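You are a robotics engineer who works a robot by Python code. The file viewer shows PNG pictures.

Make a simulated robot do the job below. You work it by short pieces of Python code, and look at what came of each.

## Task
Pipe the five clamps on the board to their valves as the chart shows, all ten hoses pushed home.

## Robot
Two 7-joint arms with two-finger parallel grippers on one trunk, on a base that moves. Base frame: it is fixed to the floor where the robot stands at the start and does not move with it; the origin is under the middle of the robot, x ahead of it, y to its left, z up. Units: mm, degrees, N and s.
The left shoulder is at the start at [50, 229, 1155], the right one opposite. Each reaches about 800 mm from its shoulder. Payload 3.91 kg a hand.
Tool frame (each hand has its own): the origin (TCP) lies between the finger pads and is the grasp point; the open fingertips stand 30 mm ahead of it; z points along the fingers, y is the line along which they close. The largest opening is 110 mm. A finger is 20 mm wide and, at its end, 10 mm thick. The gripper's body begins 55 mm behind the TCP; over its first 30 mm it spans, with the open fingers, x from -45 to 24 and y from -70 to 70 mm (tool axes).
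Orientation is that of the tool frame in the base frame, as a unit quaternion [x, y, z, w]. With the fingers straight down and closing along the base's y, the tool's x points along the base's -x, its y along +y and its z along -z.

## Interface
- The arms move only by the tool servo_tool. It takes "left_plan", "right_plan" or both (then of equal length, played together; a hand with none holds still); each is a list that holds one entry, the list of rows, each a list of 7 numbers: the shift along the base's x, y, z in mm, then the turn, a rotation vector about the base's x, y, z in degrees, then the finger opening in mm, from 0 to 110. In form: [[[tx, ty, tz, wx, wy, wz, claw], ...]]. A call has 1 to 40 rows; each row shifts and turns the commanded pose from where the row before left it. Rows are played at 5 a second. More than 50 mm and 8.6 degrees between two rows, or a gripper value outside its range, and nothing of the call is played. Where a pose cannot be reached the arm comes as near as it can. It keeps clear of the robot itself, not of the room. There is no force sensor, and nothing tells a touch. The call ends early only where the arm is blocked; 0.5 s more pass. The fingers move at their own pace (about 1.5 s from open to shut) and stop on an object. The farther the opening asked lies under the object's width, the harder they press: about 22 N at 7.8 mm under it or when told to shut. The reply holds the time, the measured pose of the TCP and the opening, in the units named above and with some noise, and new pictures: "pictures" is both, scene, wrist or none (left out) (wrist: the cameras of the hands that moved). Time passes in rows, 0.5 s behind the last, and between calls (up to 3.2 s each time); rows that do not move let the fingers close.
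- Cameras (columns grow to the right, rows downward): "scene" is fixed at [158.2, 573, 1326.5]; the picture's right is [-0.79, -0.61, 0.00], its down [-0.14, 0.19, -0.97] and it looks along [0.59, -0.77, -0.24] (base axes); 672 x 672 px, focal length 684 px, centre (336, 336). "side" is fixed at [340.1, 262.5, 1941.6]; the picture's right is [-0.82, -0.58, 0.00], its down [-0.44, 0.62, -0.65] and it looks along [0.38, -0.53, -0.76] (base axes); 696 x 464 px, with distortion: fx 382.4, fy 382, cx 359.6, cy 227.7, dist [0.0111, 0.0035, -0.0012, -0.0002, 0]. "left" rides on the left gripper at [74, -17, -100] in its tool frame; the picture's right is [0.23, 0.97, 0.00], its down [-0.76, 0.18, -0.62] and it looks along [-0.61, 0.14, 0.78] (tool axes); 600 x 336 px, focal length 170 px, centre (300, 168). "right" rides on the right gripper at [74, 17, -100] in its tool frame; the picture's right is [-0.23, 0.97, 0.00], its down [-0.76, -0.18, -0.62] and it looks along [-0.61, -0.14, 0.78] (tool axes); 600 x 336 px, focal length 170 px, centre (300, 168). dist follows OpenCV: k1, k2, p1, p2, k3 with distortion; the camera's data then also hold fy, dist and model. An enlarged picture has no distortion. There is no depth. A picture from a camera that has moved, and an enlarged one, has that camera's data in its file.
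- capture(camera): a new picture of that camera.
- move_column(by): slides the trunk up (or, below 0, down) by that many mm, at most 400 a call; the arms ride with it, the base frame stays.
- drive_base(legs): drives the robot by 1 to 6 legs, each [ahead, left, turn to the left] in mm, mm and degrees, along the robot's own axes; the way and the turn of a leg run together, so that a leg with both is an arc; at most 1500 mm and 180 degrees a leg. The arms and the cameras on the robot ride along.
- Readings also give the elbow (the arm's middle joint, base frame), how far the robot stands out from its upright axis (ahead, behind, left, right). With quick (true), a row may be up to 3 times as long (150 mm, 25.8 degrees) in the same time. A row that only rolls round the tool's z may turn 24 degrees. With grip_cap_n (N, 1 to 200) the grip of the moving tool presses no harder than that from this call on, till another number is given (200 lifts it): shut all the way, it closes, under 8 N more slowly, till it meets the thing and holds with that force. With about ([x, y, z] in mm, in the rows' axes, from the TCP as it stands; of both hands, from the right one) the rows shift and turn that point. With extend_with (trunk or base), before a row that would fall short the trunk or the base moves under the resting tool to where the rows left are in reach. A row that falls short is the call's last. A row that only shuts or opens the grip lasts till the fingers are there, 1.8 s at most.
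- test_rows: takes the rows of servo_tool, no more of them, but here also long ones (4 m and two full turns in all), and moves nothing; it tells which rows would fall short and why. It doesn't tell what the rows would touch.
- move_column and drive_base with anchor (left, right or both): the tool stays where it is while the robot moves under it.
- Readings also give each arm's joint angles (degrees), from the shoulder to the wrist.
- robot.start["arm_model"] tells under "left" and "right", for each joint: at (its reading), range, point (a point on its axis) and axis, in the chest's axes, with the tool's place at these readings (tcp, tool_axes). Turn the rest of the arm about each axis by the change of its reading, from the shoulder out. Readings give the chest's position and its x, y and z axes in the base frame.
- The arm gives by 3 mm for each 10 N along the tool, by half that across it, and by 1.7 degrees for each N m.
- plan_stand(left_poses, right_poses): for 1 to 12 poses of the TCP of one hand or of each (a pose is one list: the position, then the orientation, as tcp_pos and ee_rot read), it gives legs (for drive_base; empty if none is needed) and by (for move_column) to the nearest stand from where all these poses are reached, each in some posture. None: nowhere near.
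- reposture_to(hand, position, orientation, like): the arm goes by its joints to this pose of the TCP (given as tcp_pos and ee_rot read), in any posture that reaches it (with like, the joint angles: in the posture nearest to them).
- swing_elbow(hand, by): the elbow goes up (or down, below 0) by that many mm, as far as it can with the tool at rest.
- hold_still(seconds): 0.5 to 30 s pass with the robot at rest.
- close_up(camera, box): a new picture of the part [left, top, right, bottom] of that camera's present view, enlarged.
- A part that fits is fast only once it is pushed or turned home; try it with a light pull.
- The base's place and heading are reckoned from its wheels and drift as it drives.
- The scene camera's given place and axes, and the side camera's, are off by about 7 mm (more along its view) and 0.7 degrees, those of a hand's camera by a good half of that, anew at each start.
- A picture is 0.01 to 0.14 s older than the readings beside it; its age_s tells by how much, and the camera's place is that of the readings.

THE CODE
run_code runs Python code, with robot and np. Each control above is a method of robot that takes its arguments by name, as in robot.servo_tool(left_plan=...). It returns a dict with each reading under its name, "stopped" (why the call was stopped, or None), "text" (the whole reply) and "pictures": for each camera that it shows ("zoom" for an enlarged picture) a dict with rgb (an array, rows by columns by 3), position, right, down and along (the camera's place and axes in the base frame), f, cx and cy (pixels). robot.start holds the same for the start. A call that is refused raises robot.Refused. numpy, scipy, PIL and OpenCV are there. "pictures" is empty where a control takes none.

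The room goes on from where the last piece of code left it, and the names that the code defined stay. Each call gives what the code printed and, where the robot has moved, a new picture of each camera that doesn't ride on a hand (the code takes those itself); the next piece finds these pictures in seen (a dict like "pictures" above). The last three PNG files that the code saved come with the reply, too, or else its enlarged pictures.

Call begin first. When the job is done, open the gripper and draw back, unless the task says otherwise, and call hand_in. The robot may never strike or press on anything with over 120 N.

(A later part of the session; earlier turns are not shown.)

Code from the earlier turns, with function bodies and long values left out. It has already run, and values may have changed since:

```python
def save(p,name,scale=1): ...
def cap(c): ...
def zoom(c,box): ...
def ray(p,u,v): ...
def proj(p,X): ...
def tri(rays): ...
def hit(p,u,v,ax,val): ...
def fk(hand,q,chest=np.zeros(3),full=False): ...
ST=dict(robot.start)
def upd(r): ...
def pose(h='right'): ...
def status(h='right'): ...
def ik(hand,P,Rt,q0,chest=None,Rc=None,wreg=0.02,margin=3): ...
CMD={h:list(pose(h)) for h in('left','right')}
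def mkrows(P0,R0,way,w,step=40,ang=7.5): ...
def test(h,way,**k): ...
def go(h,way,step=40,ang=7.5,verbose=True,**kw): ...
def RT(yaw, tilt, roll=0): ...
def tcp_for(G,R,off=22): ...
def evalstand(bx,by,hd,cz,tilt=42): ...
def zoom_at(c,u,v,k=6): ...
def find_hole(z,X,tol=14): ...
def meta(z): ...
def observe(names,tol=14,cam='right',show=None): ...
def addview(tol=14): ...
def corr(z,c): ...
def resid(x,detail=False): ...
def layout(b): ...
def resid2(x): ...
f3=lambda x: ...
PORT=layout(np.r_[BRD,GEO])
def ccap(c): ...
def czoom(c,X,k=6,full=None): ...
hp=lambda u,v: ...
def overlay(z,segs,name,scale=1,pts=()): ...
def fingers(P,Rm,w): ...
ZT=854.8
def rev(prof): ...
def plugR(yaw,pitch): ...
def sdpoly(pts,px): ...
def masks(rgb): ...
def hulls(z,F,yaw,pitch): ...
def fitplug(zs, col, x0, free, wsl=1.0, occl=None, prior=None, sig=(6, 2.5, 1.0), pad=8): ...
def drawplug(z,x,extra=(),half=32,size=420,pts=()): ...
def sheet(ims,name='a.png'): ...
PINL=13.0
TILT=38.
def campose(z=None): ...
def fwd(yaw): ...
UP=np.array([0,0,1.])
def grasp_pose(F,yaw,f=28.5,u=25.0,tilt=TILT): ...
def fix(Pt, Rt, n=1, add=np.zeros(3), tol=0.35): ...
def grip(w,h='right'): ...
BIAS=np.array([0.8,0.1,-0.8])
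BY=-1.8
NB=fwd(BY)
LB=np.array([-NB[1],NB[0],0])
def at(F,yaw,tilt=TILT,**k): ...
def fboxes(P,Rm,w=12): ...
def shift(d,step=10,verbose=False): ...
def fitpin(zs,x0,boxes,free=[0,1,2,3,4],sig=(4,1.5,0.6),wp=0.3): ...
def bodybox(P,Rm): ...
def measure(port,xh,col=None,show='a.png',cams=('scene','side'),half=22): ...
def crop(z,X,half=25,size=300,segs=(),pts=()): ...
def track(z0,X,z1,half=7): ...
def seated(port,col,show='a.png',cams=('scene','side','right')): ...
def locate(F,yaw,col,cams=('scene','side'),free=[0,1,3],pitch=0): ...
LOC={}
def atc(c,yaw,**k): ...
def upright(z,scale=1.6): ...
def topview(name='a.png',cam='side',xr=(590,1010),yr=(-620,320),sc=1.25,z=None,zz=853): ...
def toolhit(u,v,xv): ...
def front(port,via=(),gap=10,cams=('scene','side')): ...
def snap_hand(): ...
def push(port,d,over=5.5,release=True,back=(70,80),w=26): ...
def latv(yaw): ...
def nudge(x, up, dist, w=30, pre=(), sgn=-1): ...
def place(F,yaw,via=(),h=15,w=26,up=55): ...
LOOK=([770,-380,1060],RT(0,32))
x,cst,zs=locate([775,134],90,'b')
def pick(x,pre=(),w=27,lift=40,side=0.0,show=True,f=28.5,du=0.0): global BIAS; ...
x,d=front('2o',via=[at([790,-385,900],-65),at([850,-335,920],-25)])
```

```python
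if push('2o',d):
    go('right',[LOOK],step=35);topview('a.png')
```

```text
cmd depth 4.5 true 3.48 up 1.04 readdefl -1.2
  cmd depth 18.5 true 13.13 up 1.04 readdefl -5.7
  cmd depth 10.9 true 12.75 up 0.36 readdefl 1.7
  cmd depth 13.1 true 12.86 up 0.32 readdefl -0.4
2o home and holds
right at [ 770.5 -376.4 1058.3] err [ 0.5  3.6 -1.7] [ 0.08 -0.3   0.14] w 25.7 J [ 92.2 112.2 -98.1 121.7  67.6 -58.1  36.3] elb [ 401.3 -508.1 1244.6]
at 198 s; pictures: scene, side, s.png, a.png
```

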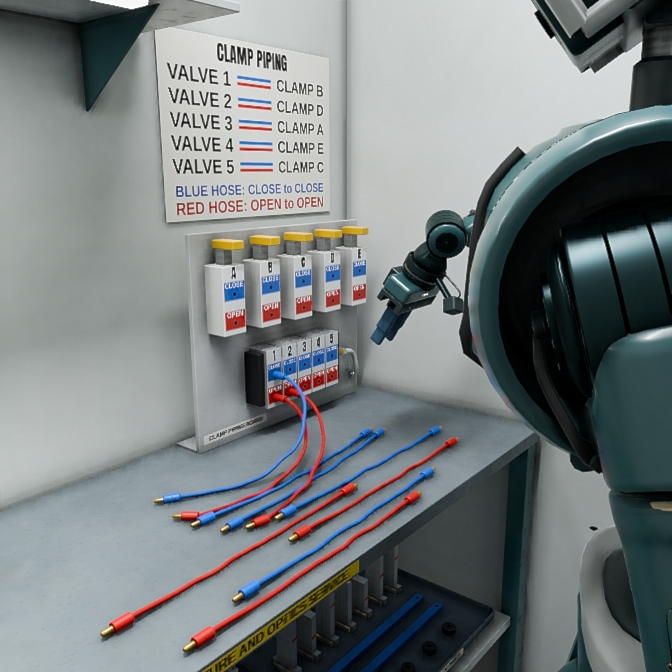

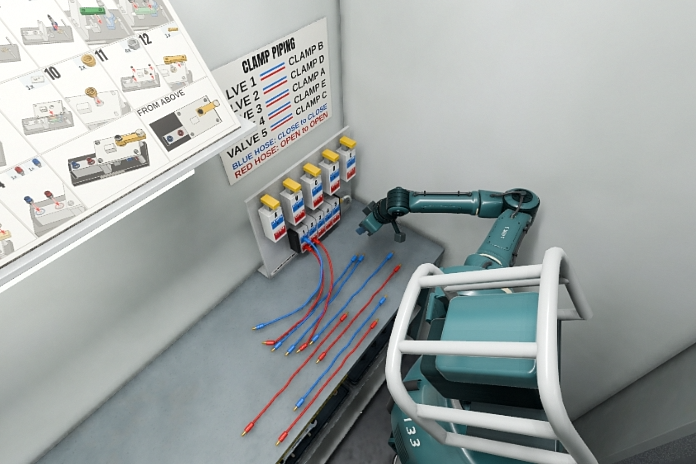

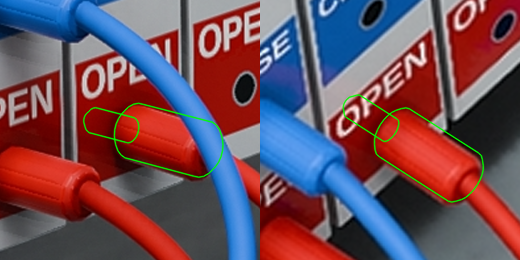

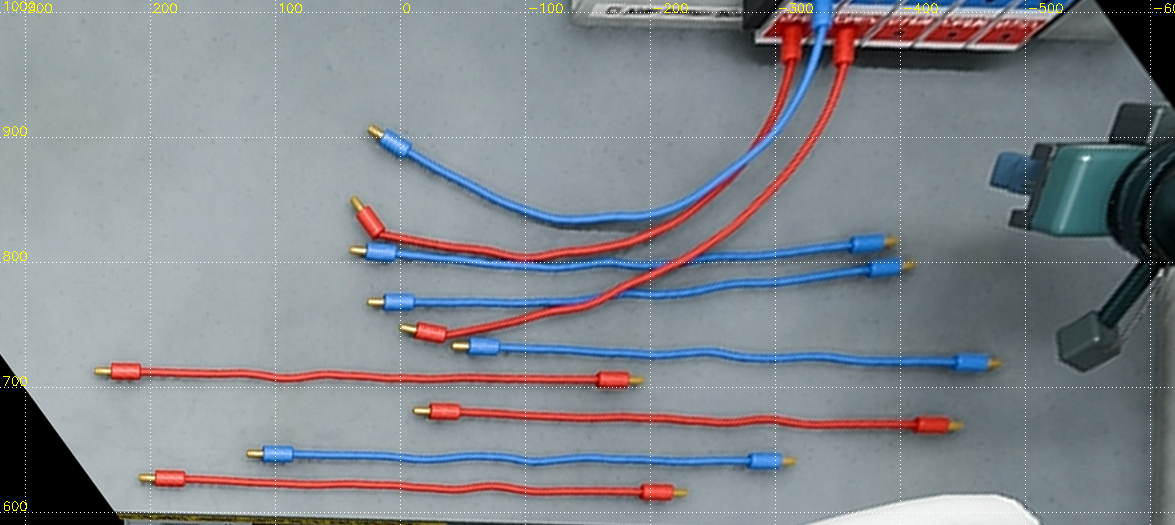

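```python
xa,ca,zs=locate([816,-385],-85,'b');xb,cb,zs2=locate([797,-399],-85,'b');print(xa,ca,xb,cb)
yaw=-85.
c=xa[:3]-fwd(yaw)*38+latv(yaw)*2.0
Pg,Rg=atc(c,yaw)
go('right',[([800,-350,1000],RT(-55,35),16),(Pg+UP*50,Rg),(Pg+UP*16,Rg,None,15)])
sheet([drawplug(zs[1],xa,size=280,half=45),drawplug(zs2[1],xb,size=280,half=45),crop(czoom('right',c,k=4),c+UP*6,half=40,size=280)],'b.png')
```

```text
[ 816.06 -383.81  854.8   -85.66    0.  ] 21.700859490333464 [ 797.08 -397.82  854.8   -84.44    0.  ] 23.921525518967428
right at [ 816.1 -333.5  895.7] err [ 2.23  2.72 -0.9 ] [-0.01  0.3  -0.13] w 15.9 J [  76.4   62.3 -110.6   88.3   57.7  -86.5  142.9] elb [ 629.9 -396.9 1208.9]
at 202 s; pictures: scene, side, b.png
```

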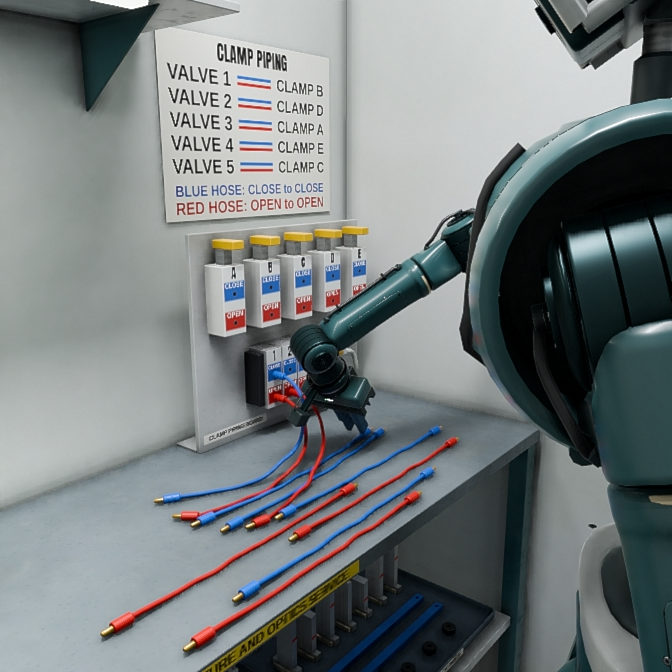

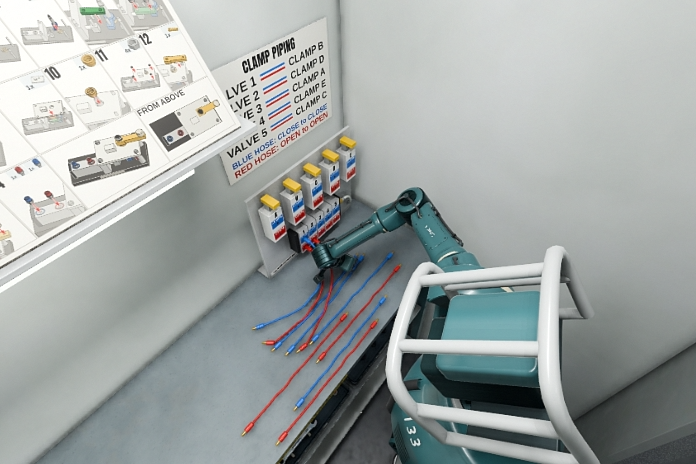

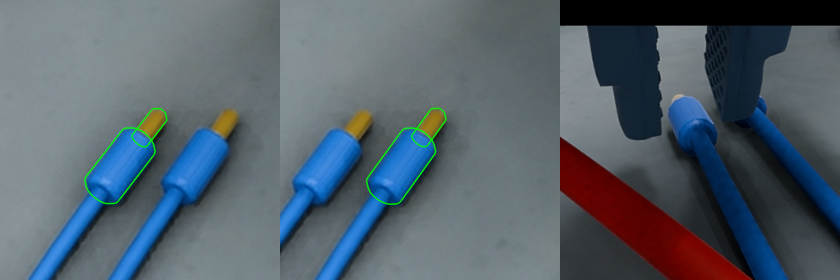

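```python
go('right',[(Pg,Rg)],step=6,verbose=False)
go('right',[(Pg,Rg,w) for w in(22,28,34,40,46,52)],verbose=False)
go('right',[(Pg+UP*45,Rg)],step=15,verbose=False)
x,cst,zs=locate(xa[:2],xa[3],'b',('right',));print(x,cst)
sheet([drawplug(zs[0],x,size=280,half=45)],'b.png')
if np.linalg.norm(x[:2]-xa[:2])<3:
    pick(xa,lift=35,w=26)
    x,d=front('2c',via=[at([835,-350,935],-60),at([865,-325,962],-25)])
```

```text
[ 816.48 -383.55  854.8   -84.89    0.  ] 8.760453029710554
right at [ 815.3 -353.8  911.7] err [ 1.22  3.99 -0.9 ] [-0.16  0.35  0.17] w 26.0 J [  77.4   65.8 -109.9   89.2   57.4  -86.9  140.3] elb [ 615.6 -408.5 1217.6]
bias [1.37 3.7  0.12] down err [-1.    0.39  1.5 ]
width 11.8
right at [ 890.3 -312.3  991.2] err [-0.28  4.95  0.85] [-0.06 -0.17  0.2 ] w 11.8 J [  86.7   84.5 -107.9  102.    49.8  -44.2   60.7] elb [ 544.1 -469.8 1247.6]
tip gap 11.14 left 2.92 up -0.32 yaw -1.8 pitch 0.2 cost 1.2 F-TCP [ 28.56   4.36 -25.57]
at 219 s; pictures: scene, side, b.png, p.png, a.png
```

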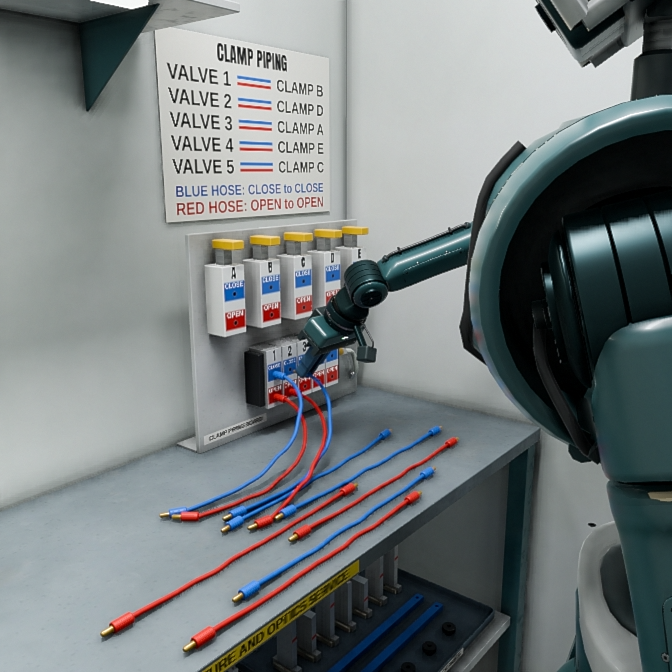

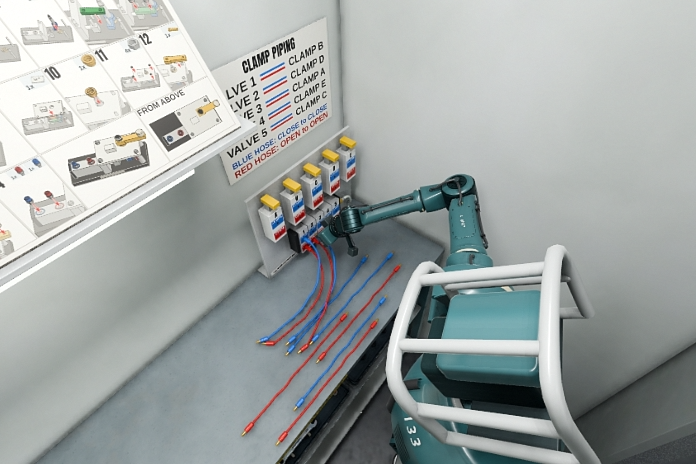

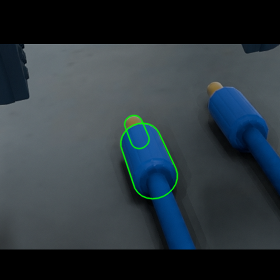

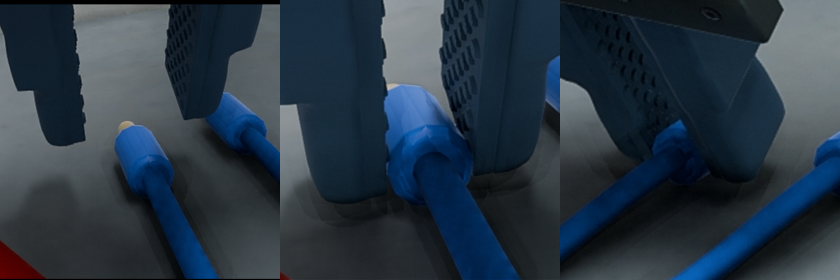

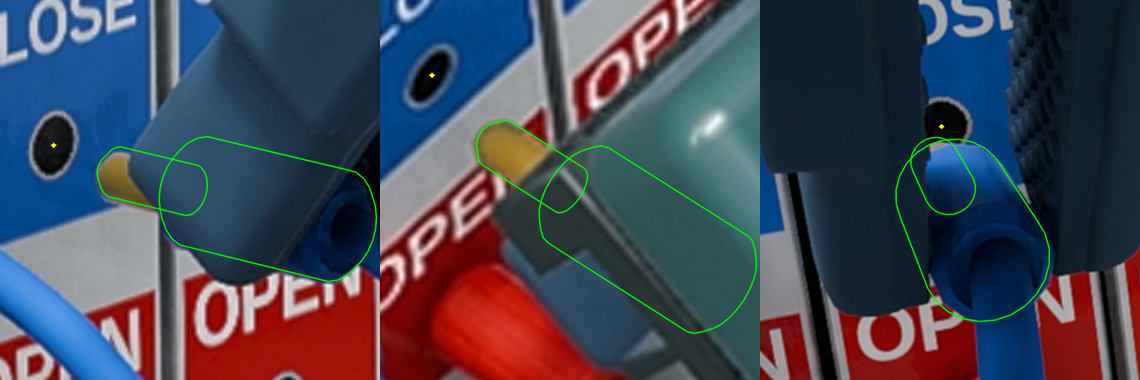

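```python
if push('2c',d):
    go('right',[LOOK],step=35);topview('a.png')
print(ST['chest position'],ST['robot x, y, heading'],ST['chest axes'],ST['stands out'])
```

```text
cmd depth 4.5 true 2.73 up 0.15 readdefl -2.8
  cmd depth 18.5 true 12.66 up 0.35 readdefl -6.7
  cmd depth 10.5 true 12.01 up -0.62 readdefl 1.0
  cmd depth 12.7 true 11.92 up -0.71 readdefl -1.2
2c home and holds
right at [ 770.8 -374.5 1063.1] err [0.8 5.5 3.1] [ 0.05 -0.16  0.25] w 26.0 J [ 91.  111.9 -96.4 121.8  68.4 -58.5  36.2] elb [ 400.7 -511.  1244.7]
[263.6, -2.1, 1251.1] [263.4, -4.3, 21.0] [[0.9366, 0.3505, -0.0003], [-0.3505, 0.9366, 0.0], [0.0002, 0.0001, 1.0]] [376.0, 295.0, 510.0, 577.0]
at 227 s; pictures: scene, side, s.png, a.png
```

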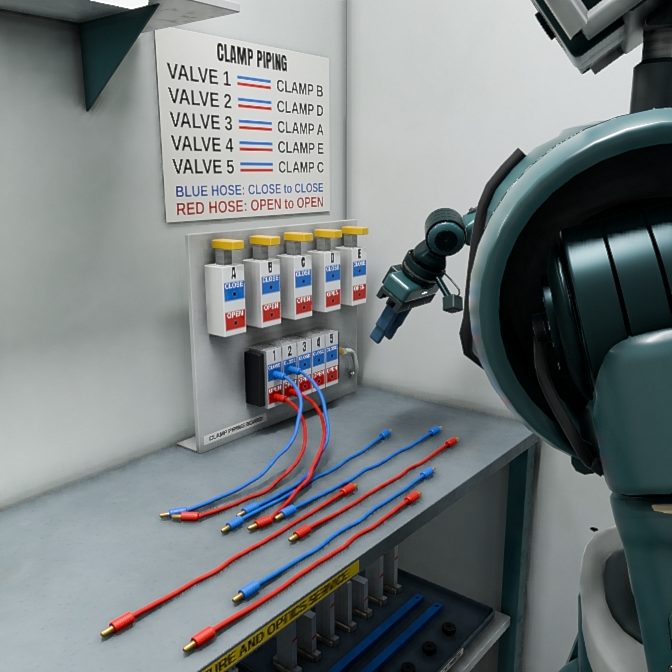

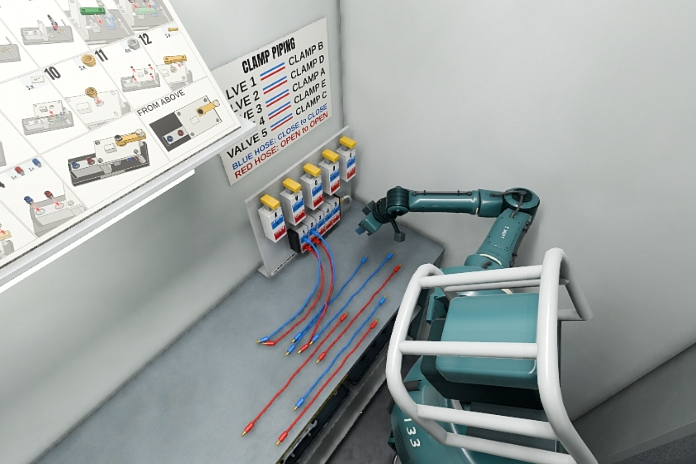

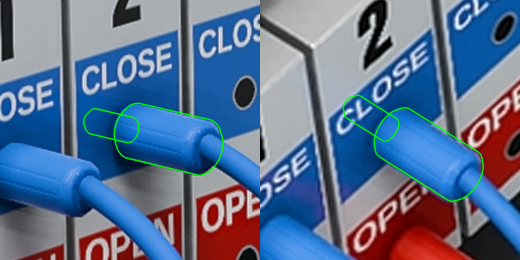

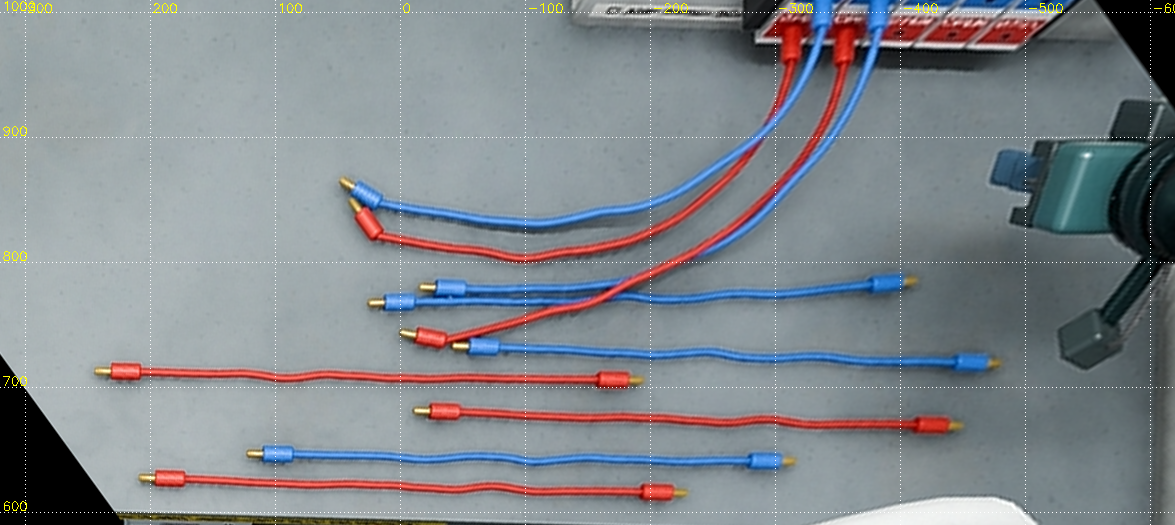

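```python
def front(port,via=(),gap=10,cams=('scene','side'),yaw=BY):
    global BIAS
    pt=PORT[port];R=RT(yaw,TILT);F0=np.array([28.8,-0.4,-25.2])
    P=pt-NB*(PINL+gap)-F0
    assert go('right',list(via)+[(P-BIAS-NB*28,R)],step=25,ang=6)
    es=[]
    for g in (24,19,14):
        go('right',[(P-BIAS-NB*g,R)],verbose=False);es+=[pose()[0]-CMD['right'][0],campose()[0]-CMD['right'][0]]
    BIAS=np.mean(es,0)
    go('right',[(P-BIAS,R)],step=8,verbose=False)
    upd(robot.hold_still(seconds=0.5))
    x,d=measure(port,np.r_[pt-NB*(PINL+gap),BY,0],cams=cams);print('bias',BIAS,'F-trueTCP',x[:3]-P)
    return x,d
x,cst,zs=locate([706,-181],-91,'r');print(x,cst)
pre=[([740,-260,1020],RT(-45,35))]
test('right',pre+[at(x[:3]+UP*55,x[3]),at(x[:3],x[3]),at([700,-480,870],-91)])
```

```text
[ 706.01 -181.29  854.8   -90.84    0.  ] 11.325667029187503
right hand would fall short: row 4 (row 4: joint 6, 7 at its end (1 is at the shoulder); short by 5.0 mm and 2.0 degrees; another posture of the arm reaches the last pose; with extend_with the robot looks for a place from which the rows are in reach)
at 227 s; pictures: scene, side, 758_zoom.png, 760_zoom.png
```

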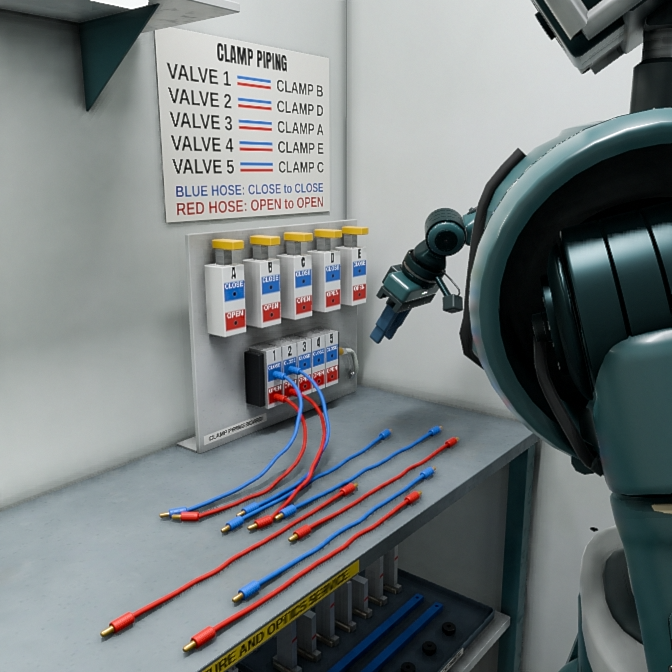

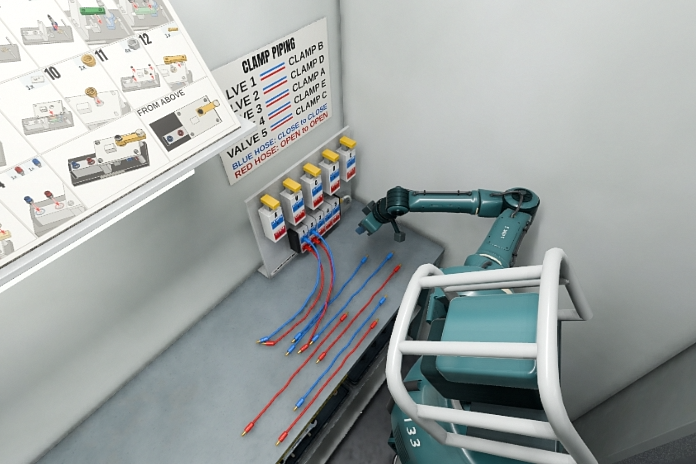

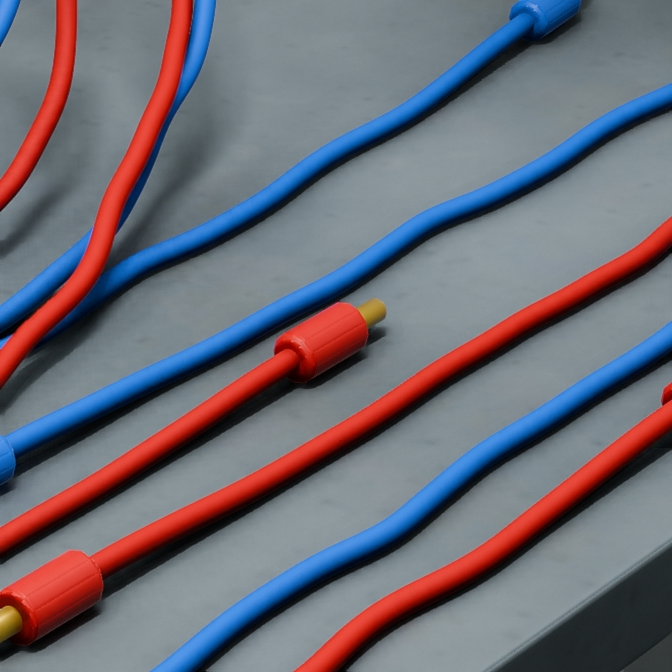

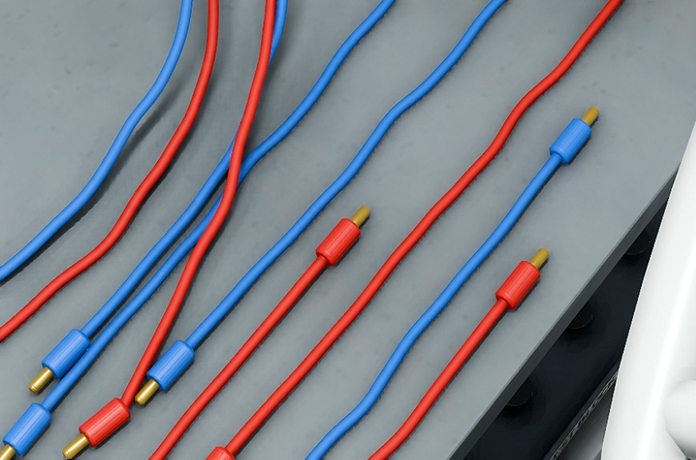

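```python
def up_pose(F,yaw,tilt=8):
    t=np.radians(tilt);return grasp_pose(np.array(F,float)-BIAS,yaw,f=12+25*np.sin(t),u=10*np.sin(t)+30*np.cos(t)-4.3,tilt=tilt)
def drag(x,F1,yaw1,pre=(),w=24,side=0.,lift=12,tilt=8):
    global BIAS
    F=np.array([x[0],x[1],ZT])+latv(x[3])*side
    Pg,Rg=up_pose(F,x[3],tilt)
    way=list(pre)+[(Pg+UP*55,Rg,w),(Pg+UP*32,Rg,None,18)]
    if pre: way[0]=(way[0][0],way[0][1],w)
    r=robot.test_rows(right_plan=[mkrows(*CMD['right'],way+[(Pg,Rg),up_pose([*F1,ZT],yaw1,tilt)],w,100,20)[0]]);assert 'every row' in r['text'],r['text']
    assert go('right',way)
    es=[]
    for hgt in (26,21,17):
        go('right',[(Pg+UP*hgt,Rg)],verbose=False);es+=[pose()[0]-CMD['right'][0],campose()[0]-CMD['right'][0]]
    BIAS=np.mean(es,0);Pg,Rg=up_pose(F,x[3],tilt)
    go('right',[(Pg+UP*13,Rg),(Pg,Rg)],step=7,verbose=False);print('bias',BIAS,'down err',pose()[0]-Pg-BIAS)
    wd=grip(0);print('width',wd);assert 10.5<wd<13.5
    Pe,Re=up_pose([*F1,ZT],yaw1,tilt)
    go('right',[(Pg+UP*lift,Rg,None,10),(Pe+UP*lift,Re),(Pe+UP*1.0,Re,None,6)],step=22)
    grip(w);go('right',[(Pe+UP*60,Re)],step=20,verbose=False)
drag(x,[694,-490],-92,pre=[([730,-260,1020],RT(-45,20))],w=23,side=-3)
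go('right',[LOOK],step=35);topview('a.png');
```

```text
right at [ 703.2 -165.5  913.3] err [ 1.33  3.97 -0.18] [-0.11  0.28  0.25] w 22.8 J [  78.    65.1 -105.5  117.2   70.8  -77.3  167.7] elb [ 620.1 -404.7 1215. ]
bias [1.18 4.12 0.79] down err [ 2.26 -0.43  0.7 ]
width 11.4
right at [ 692.9 -476.4  883.8] err [-0.46  2.25  1.99] [0.05 0.06 0.53] w 11.4 J [  66.8  100.2 -105.6   97.5   79.8  -54.4  114.7] elb [ 464.3 -502.4 1258.3]
right at [ 772.5 -375.7 1062. ] err [2.5 4.3 2. ] [-0.2  -0.05  0.3 ] w 22.5 J [ 76.8 111.6 -86.4 121.5  69.8 -53.6  38.5] elb [ 407.7 -509.  1277.5]
at 243 s; pictures: scene, side, a.png
```

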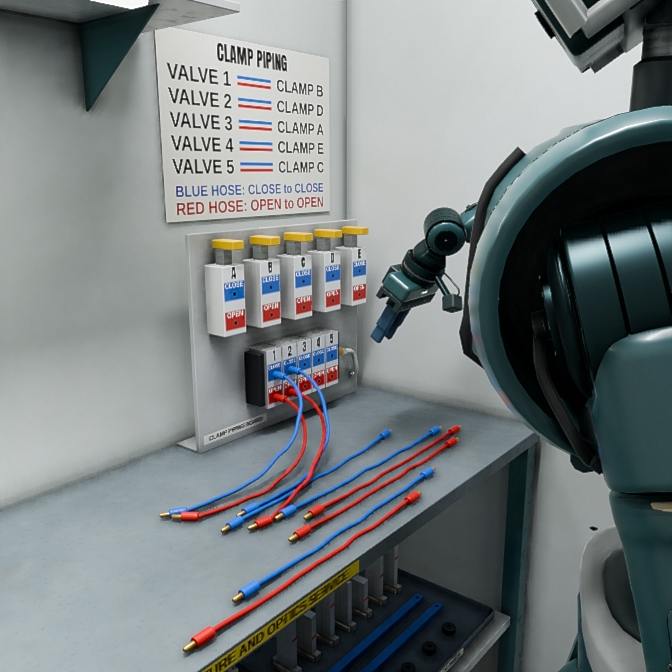

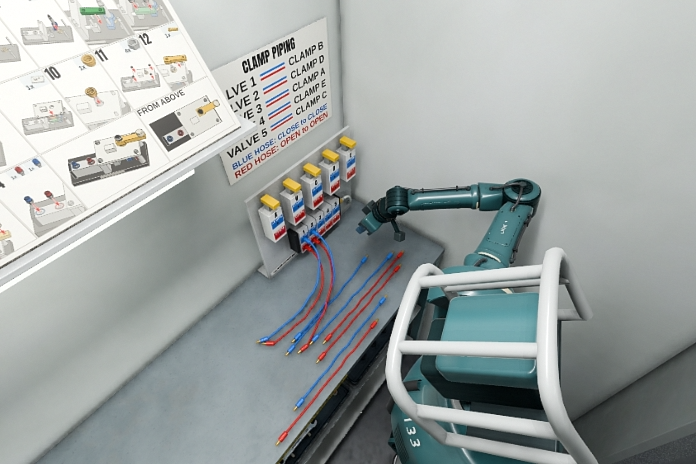

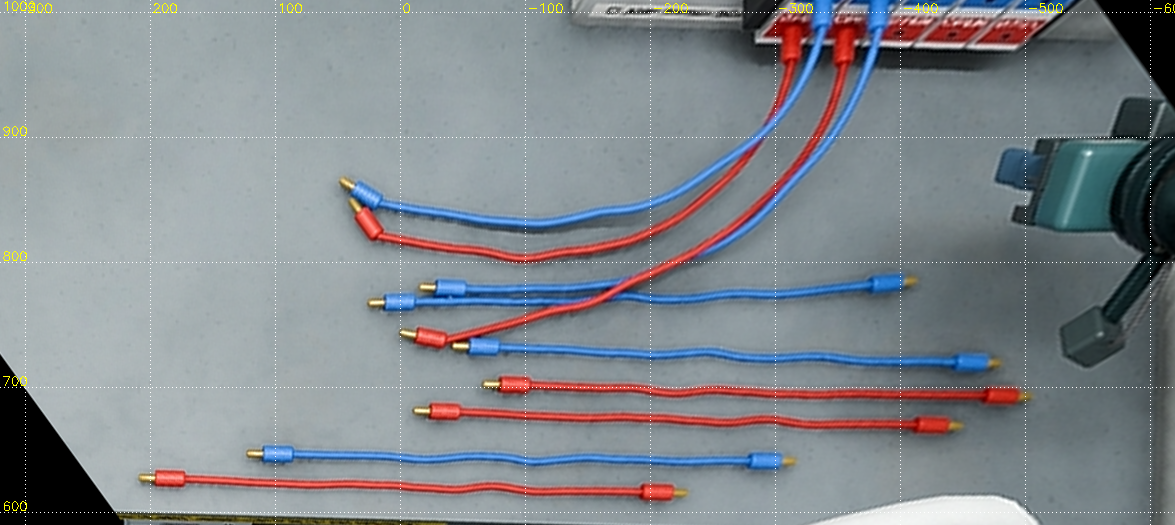

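```python
x,cst,zs=locate([693,-493],-92,'r');print(x,cst);assert cst<80
pick(x,pre=[([720,-430,1000],RT(-50,35))],lift=30,w=23,side=-1.5)
x,d=front('3o',via=[at([760,-440,910],-65),at([840,-380,925],-25)])
```

```text
[ 693.07 -491.02  854.8   -91.32    0.  ] 7.840375385247253
right at [ 692.1 -462.7  912.5] err [1.05 3.91 1.49] [-0.05  0.09 -0.17] w 22.5 J [  71.1   92.  -109.6  108.6   49.3  -82.6  143.4] elb [ 503.7 -489.8 1242.8]
bias [1.64 3.6  0.86] down err [ 0.47 -0.01  0.  ]
width 11.4
right at [ 863.8 -354.7  950.1] err [3.21 3.45 2.61] [ 0.01 -0.54  0.35] w 11.3 J [ 69.5  89.7 -98.2 101.9  44.5 -35.7  62.8] elb [ 518.8 -481.9 1243.1]
tip gap 11.81 left -0.77 up 0.28 yaw -1.8 pitch -0.1 cost 12.6 F-TCP [ 29.46   3.57 -24.15]
bias [2.49 4.67 0.76] F-trueTCP [ 26.97  -1.1  -24.91]
at 259 s; pictures: scene, side, p.png, a.png
```

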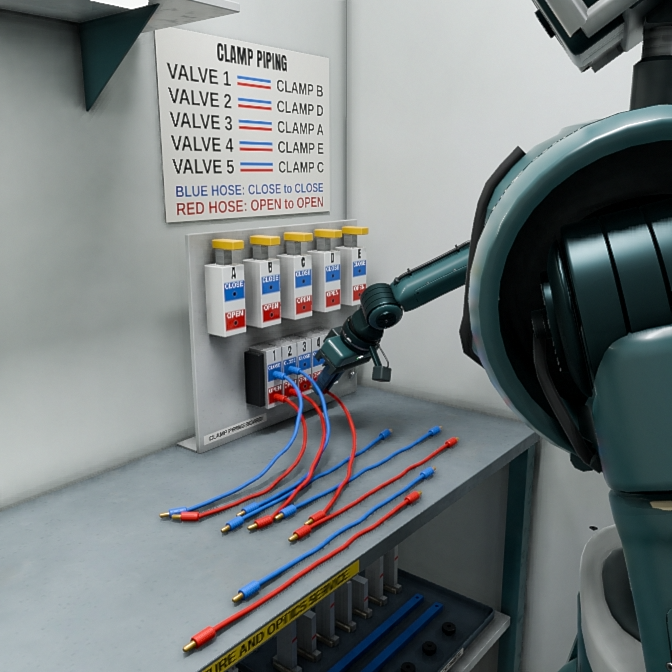

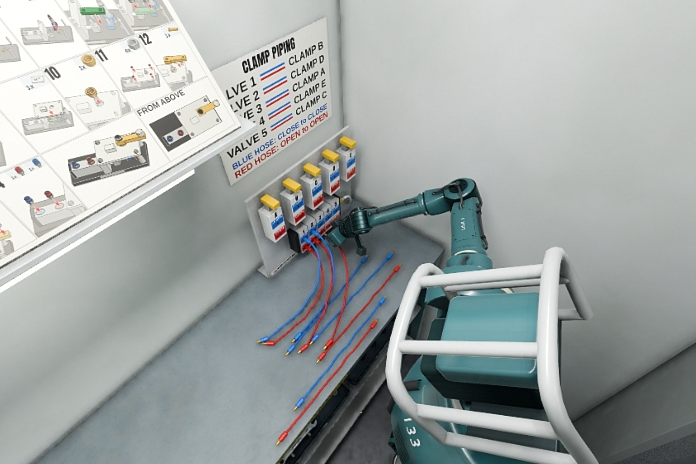

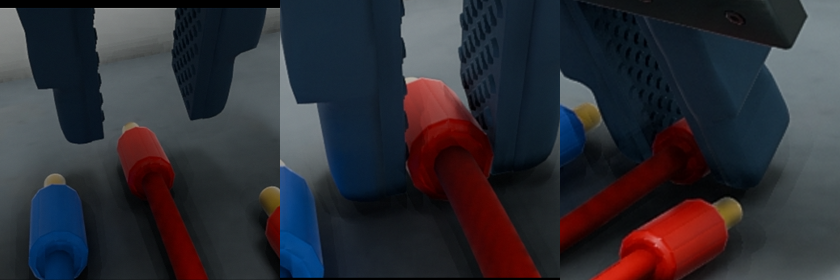

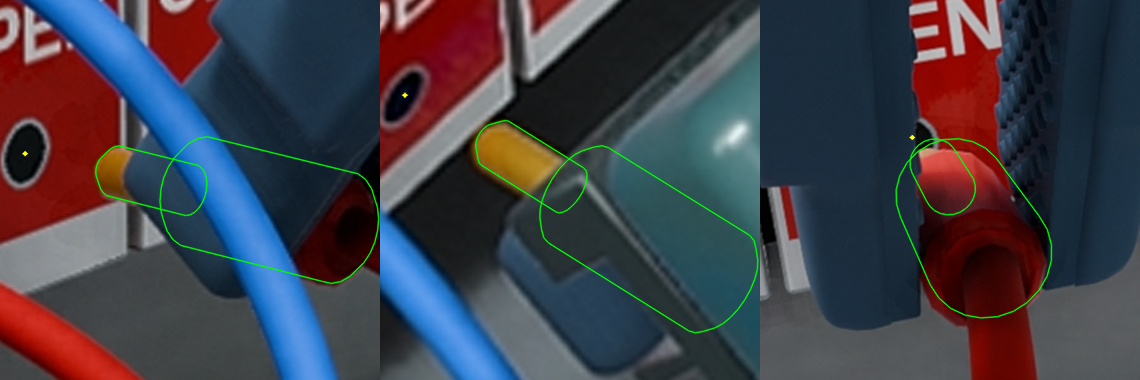

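```python
if push('3o',d):
    go('right',[LOOK],step=35);topview('a.png',xr=(590,1010),yr=(-520,240))
```

```text
cmd depth 4.5 true -0.13 up -1.19 readdefl -2.3
  cmd depth -8.0 true -9.80 up -0.47 readdefl -0.9
MISSED
at 262 s; pictures: scene, side, 817_zoom.png, 820_zoom.png, 823_zoom.png
```

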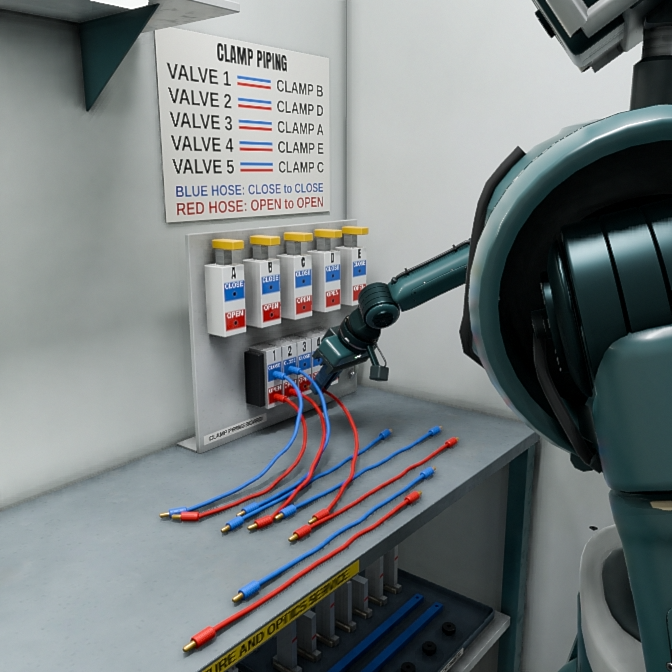

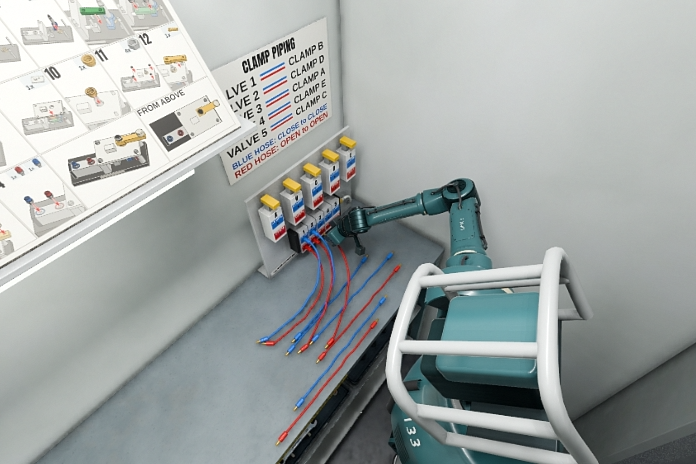

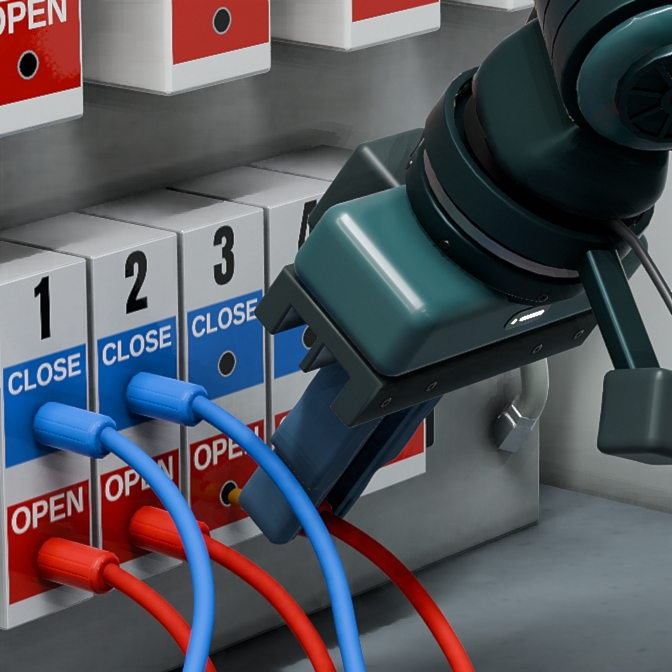

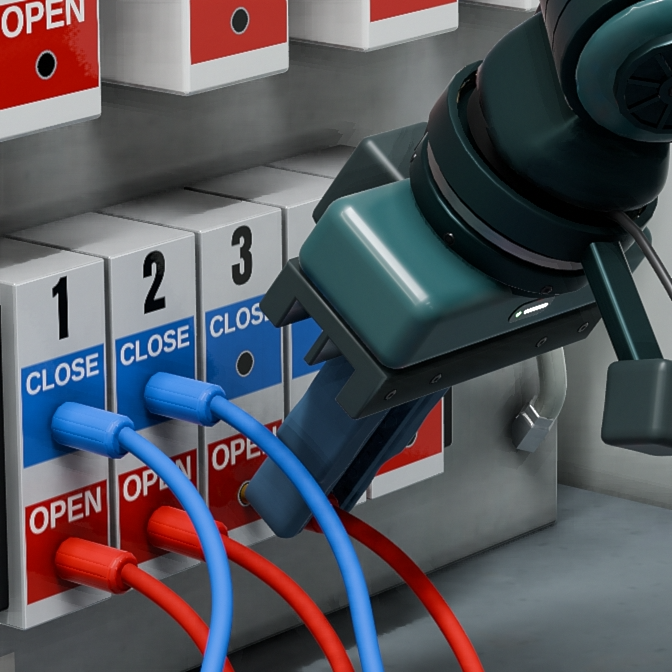

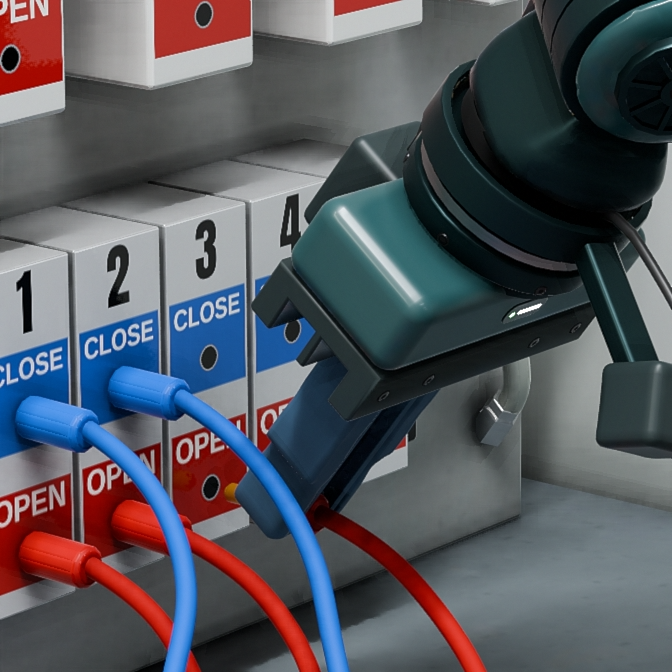

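```python
def snap_hand():
    P,Rm=CMD['right'];X=P+BIAS+Rm@np.array([12,52,-86.]);return czoom('scene',X),X
_track=track
def track(z0,X,z1,half=13): return _track(z0,X,z1,half)
shift(-NB*2)
x,d=measure('3o',np.r_[PORT['3o']-NB*23,BY,0])
z0,X0=snap_hand();save(crop(z0,X0,half=13,size=200),'b.png')
if abs(d@LB)<1.5 and abs(d[2])<1.5 and push('3o',d):
    go('right',[LOOK],step=35);topview('a.png',xr=(590,1010),yr=(-520,240))
```

```text
tip gap 9.55 left 0.77 up 0.47 yaw -1.7 pitch -0.3 cost 9.4 F-TCP [ 29.93   4.29 -23.62]
  cmd depth 4.5 true 3.51 up 0.74 readdefl -1.6
  cmd depth 18.5 true 14.09 up 1.33 readdefl -5.6
  cmd depth 11.9 true 13.59 up 0.71 readdefl 0.8
  cmd depth 14.1 true 13.46 up 0.52 readdefl -1.4
3o home and holds
right at [ 772.2 -374.2 1060.4] err [2.2 5.8 0.4] [-0.06 -0.05  0.22] w 25.6 J [ 75.1 111.7 -85.  121.9  69.8 -53.   39.2] elb [ 407.5 -508.8 1278. ]
at 270 s; pictures: scene, side, b.png, s.png, a.png
```

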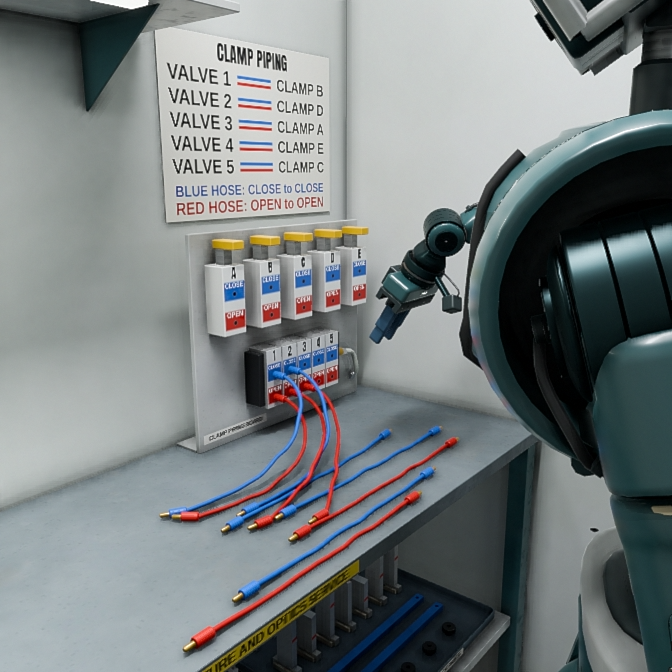

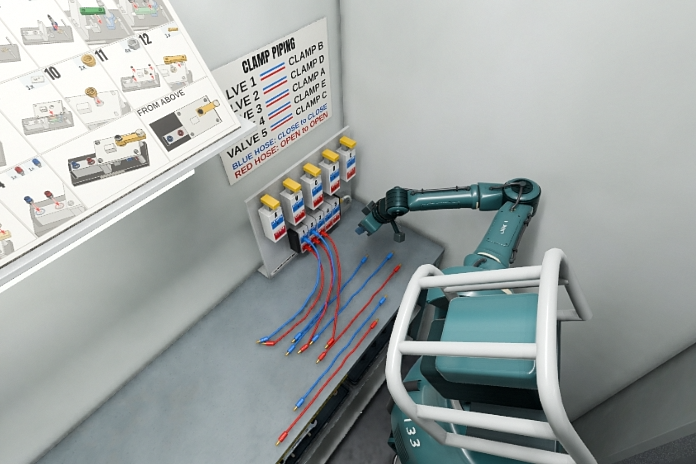

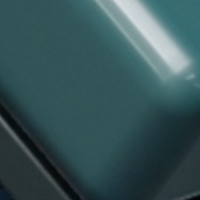

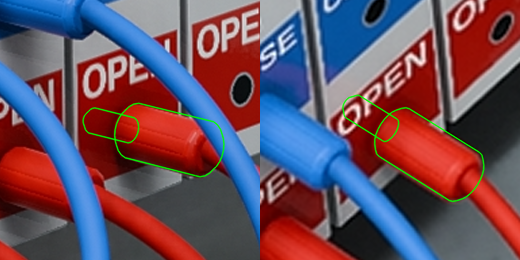

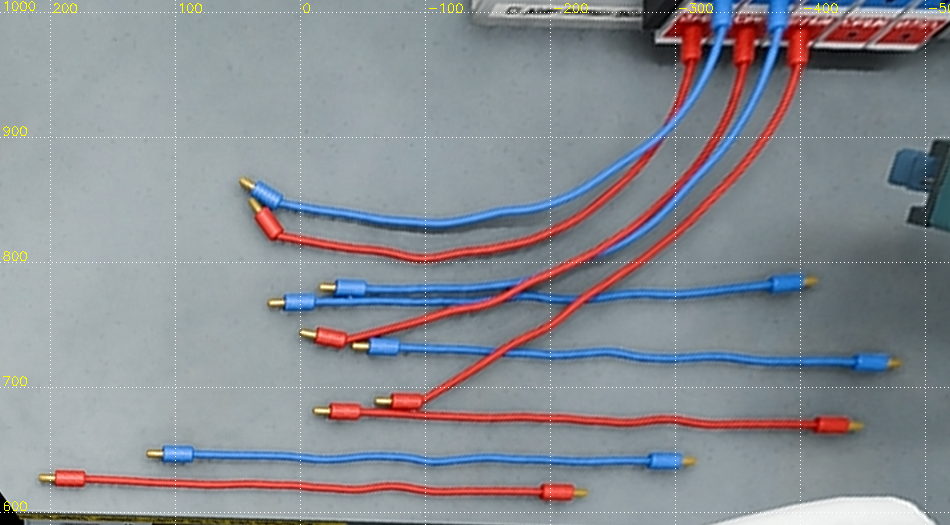

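```python
x,cst,zs=locate([784,-401],-85,'b');print(x,cst);assert cst<80
pick(x,pre=[([770,-370,1000],RT(-50,35))],lift=30,f=29.3)
x,d=front('3c',via=[at([815,-390,930],-60),at([860,-365,962],-25)])
```

```text
[ 784.47 -399.05  854.8   -85.37    0.  ] 25.618971384422018
right at [ 781.1 -370.9  911.9] err [1.48 3.62 0.86] [0.14 0.26 0.08] w 26.7 J [ 66.2  73.  -97.   97.5  51.9 -90.1 140.5] elb [ 582.1 -438.9 1209.7]
bias [2.56 4.51 0.22] down err [-0.6  -0.55  2.4 ]
width 11.8
right at [ 864.1 -354.4  991.1] err [4.43 4.66 0.97] [-0.27 -0.17 -0.23] w 11.8 J [ 68.6  93.  -90.1 105.5  51.9 -41.7  55.7] elb [ 500.6 -491.7 1249.7]
tip gap 10.84 left 0.44 up 0.24 yaw -1.8 pitch 0.3 cost 0.9 F-TCP [ 30.6    4.36 -24.51]
bias [2.63 4.29 0.52] F-trueTCP [ 27.97   0.07 -25.03]
at 287 s; pictures: scene, side, p.png, a.png
```

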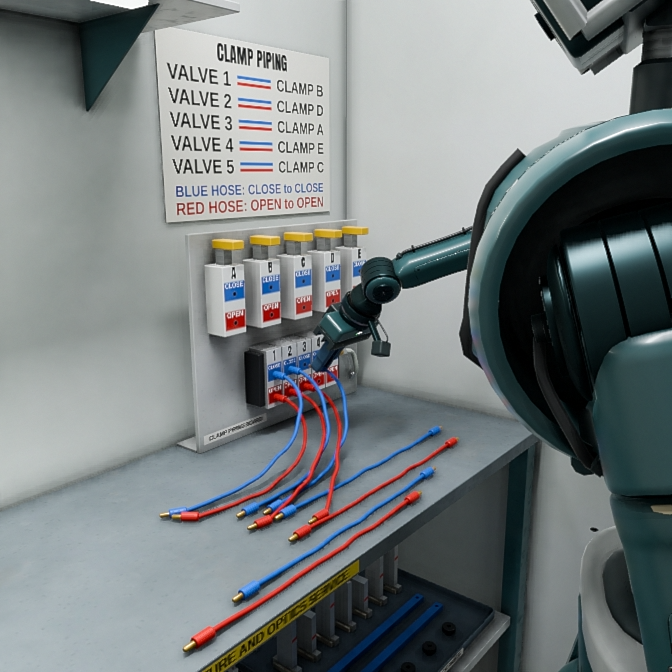

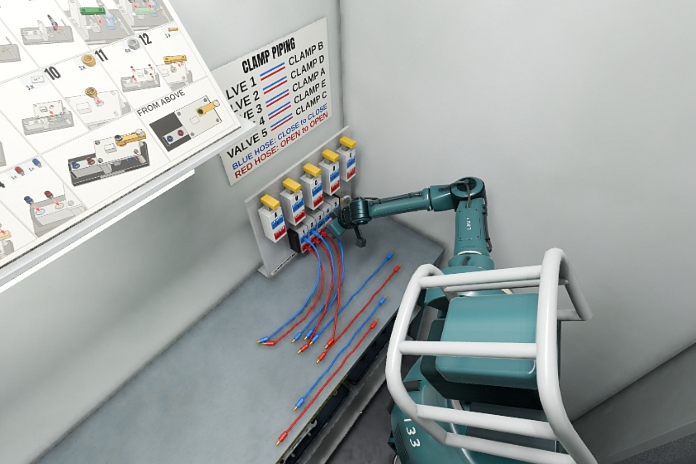

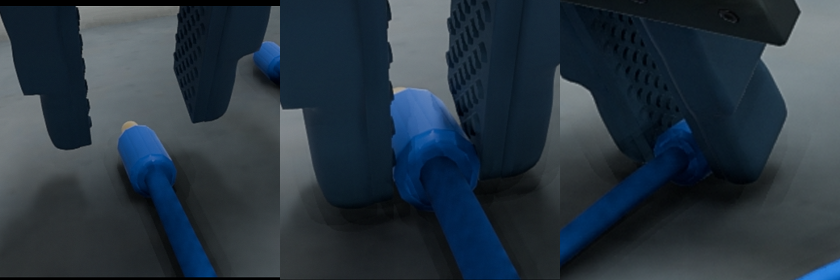

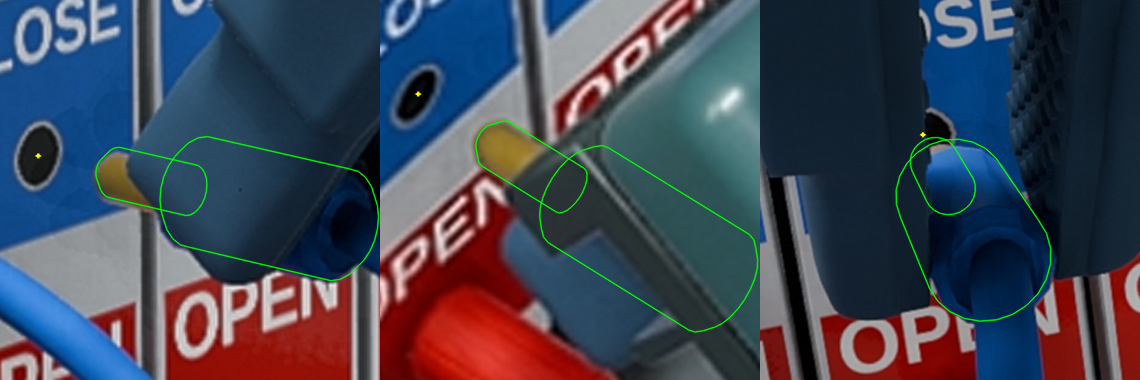

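```python
if push('3c',d):
    go('right',[LOOK],step=35);topview('a.png',xr=(590,1010),yr=(-520,240))
```

```text
cmd depth 4.5 true 3.49 up -0.29 readdefl -1.7
  cmd depth 18.5 true 12.90 up -0.14 readdefl -5.7
  cmd depth 10.7 true 12.26 up -1.24 readdefl 1.9
  cmd depth 12.9 true 12.20 up -0.97 readdefl -0.3
3c home and holds
right at [ 772.7 -377.5 1061.6] err [2.7 2.5 1.6] [-0.2  -0.05  0.3 ] w 25.8 J [ 73.5 111.8 -84.2 121.2  70.6 -52.   38.4] elb [ 408.4 -508.8 1278.2]
at 295 s; pictures: scene, side, s.png, a.png
```

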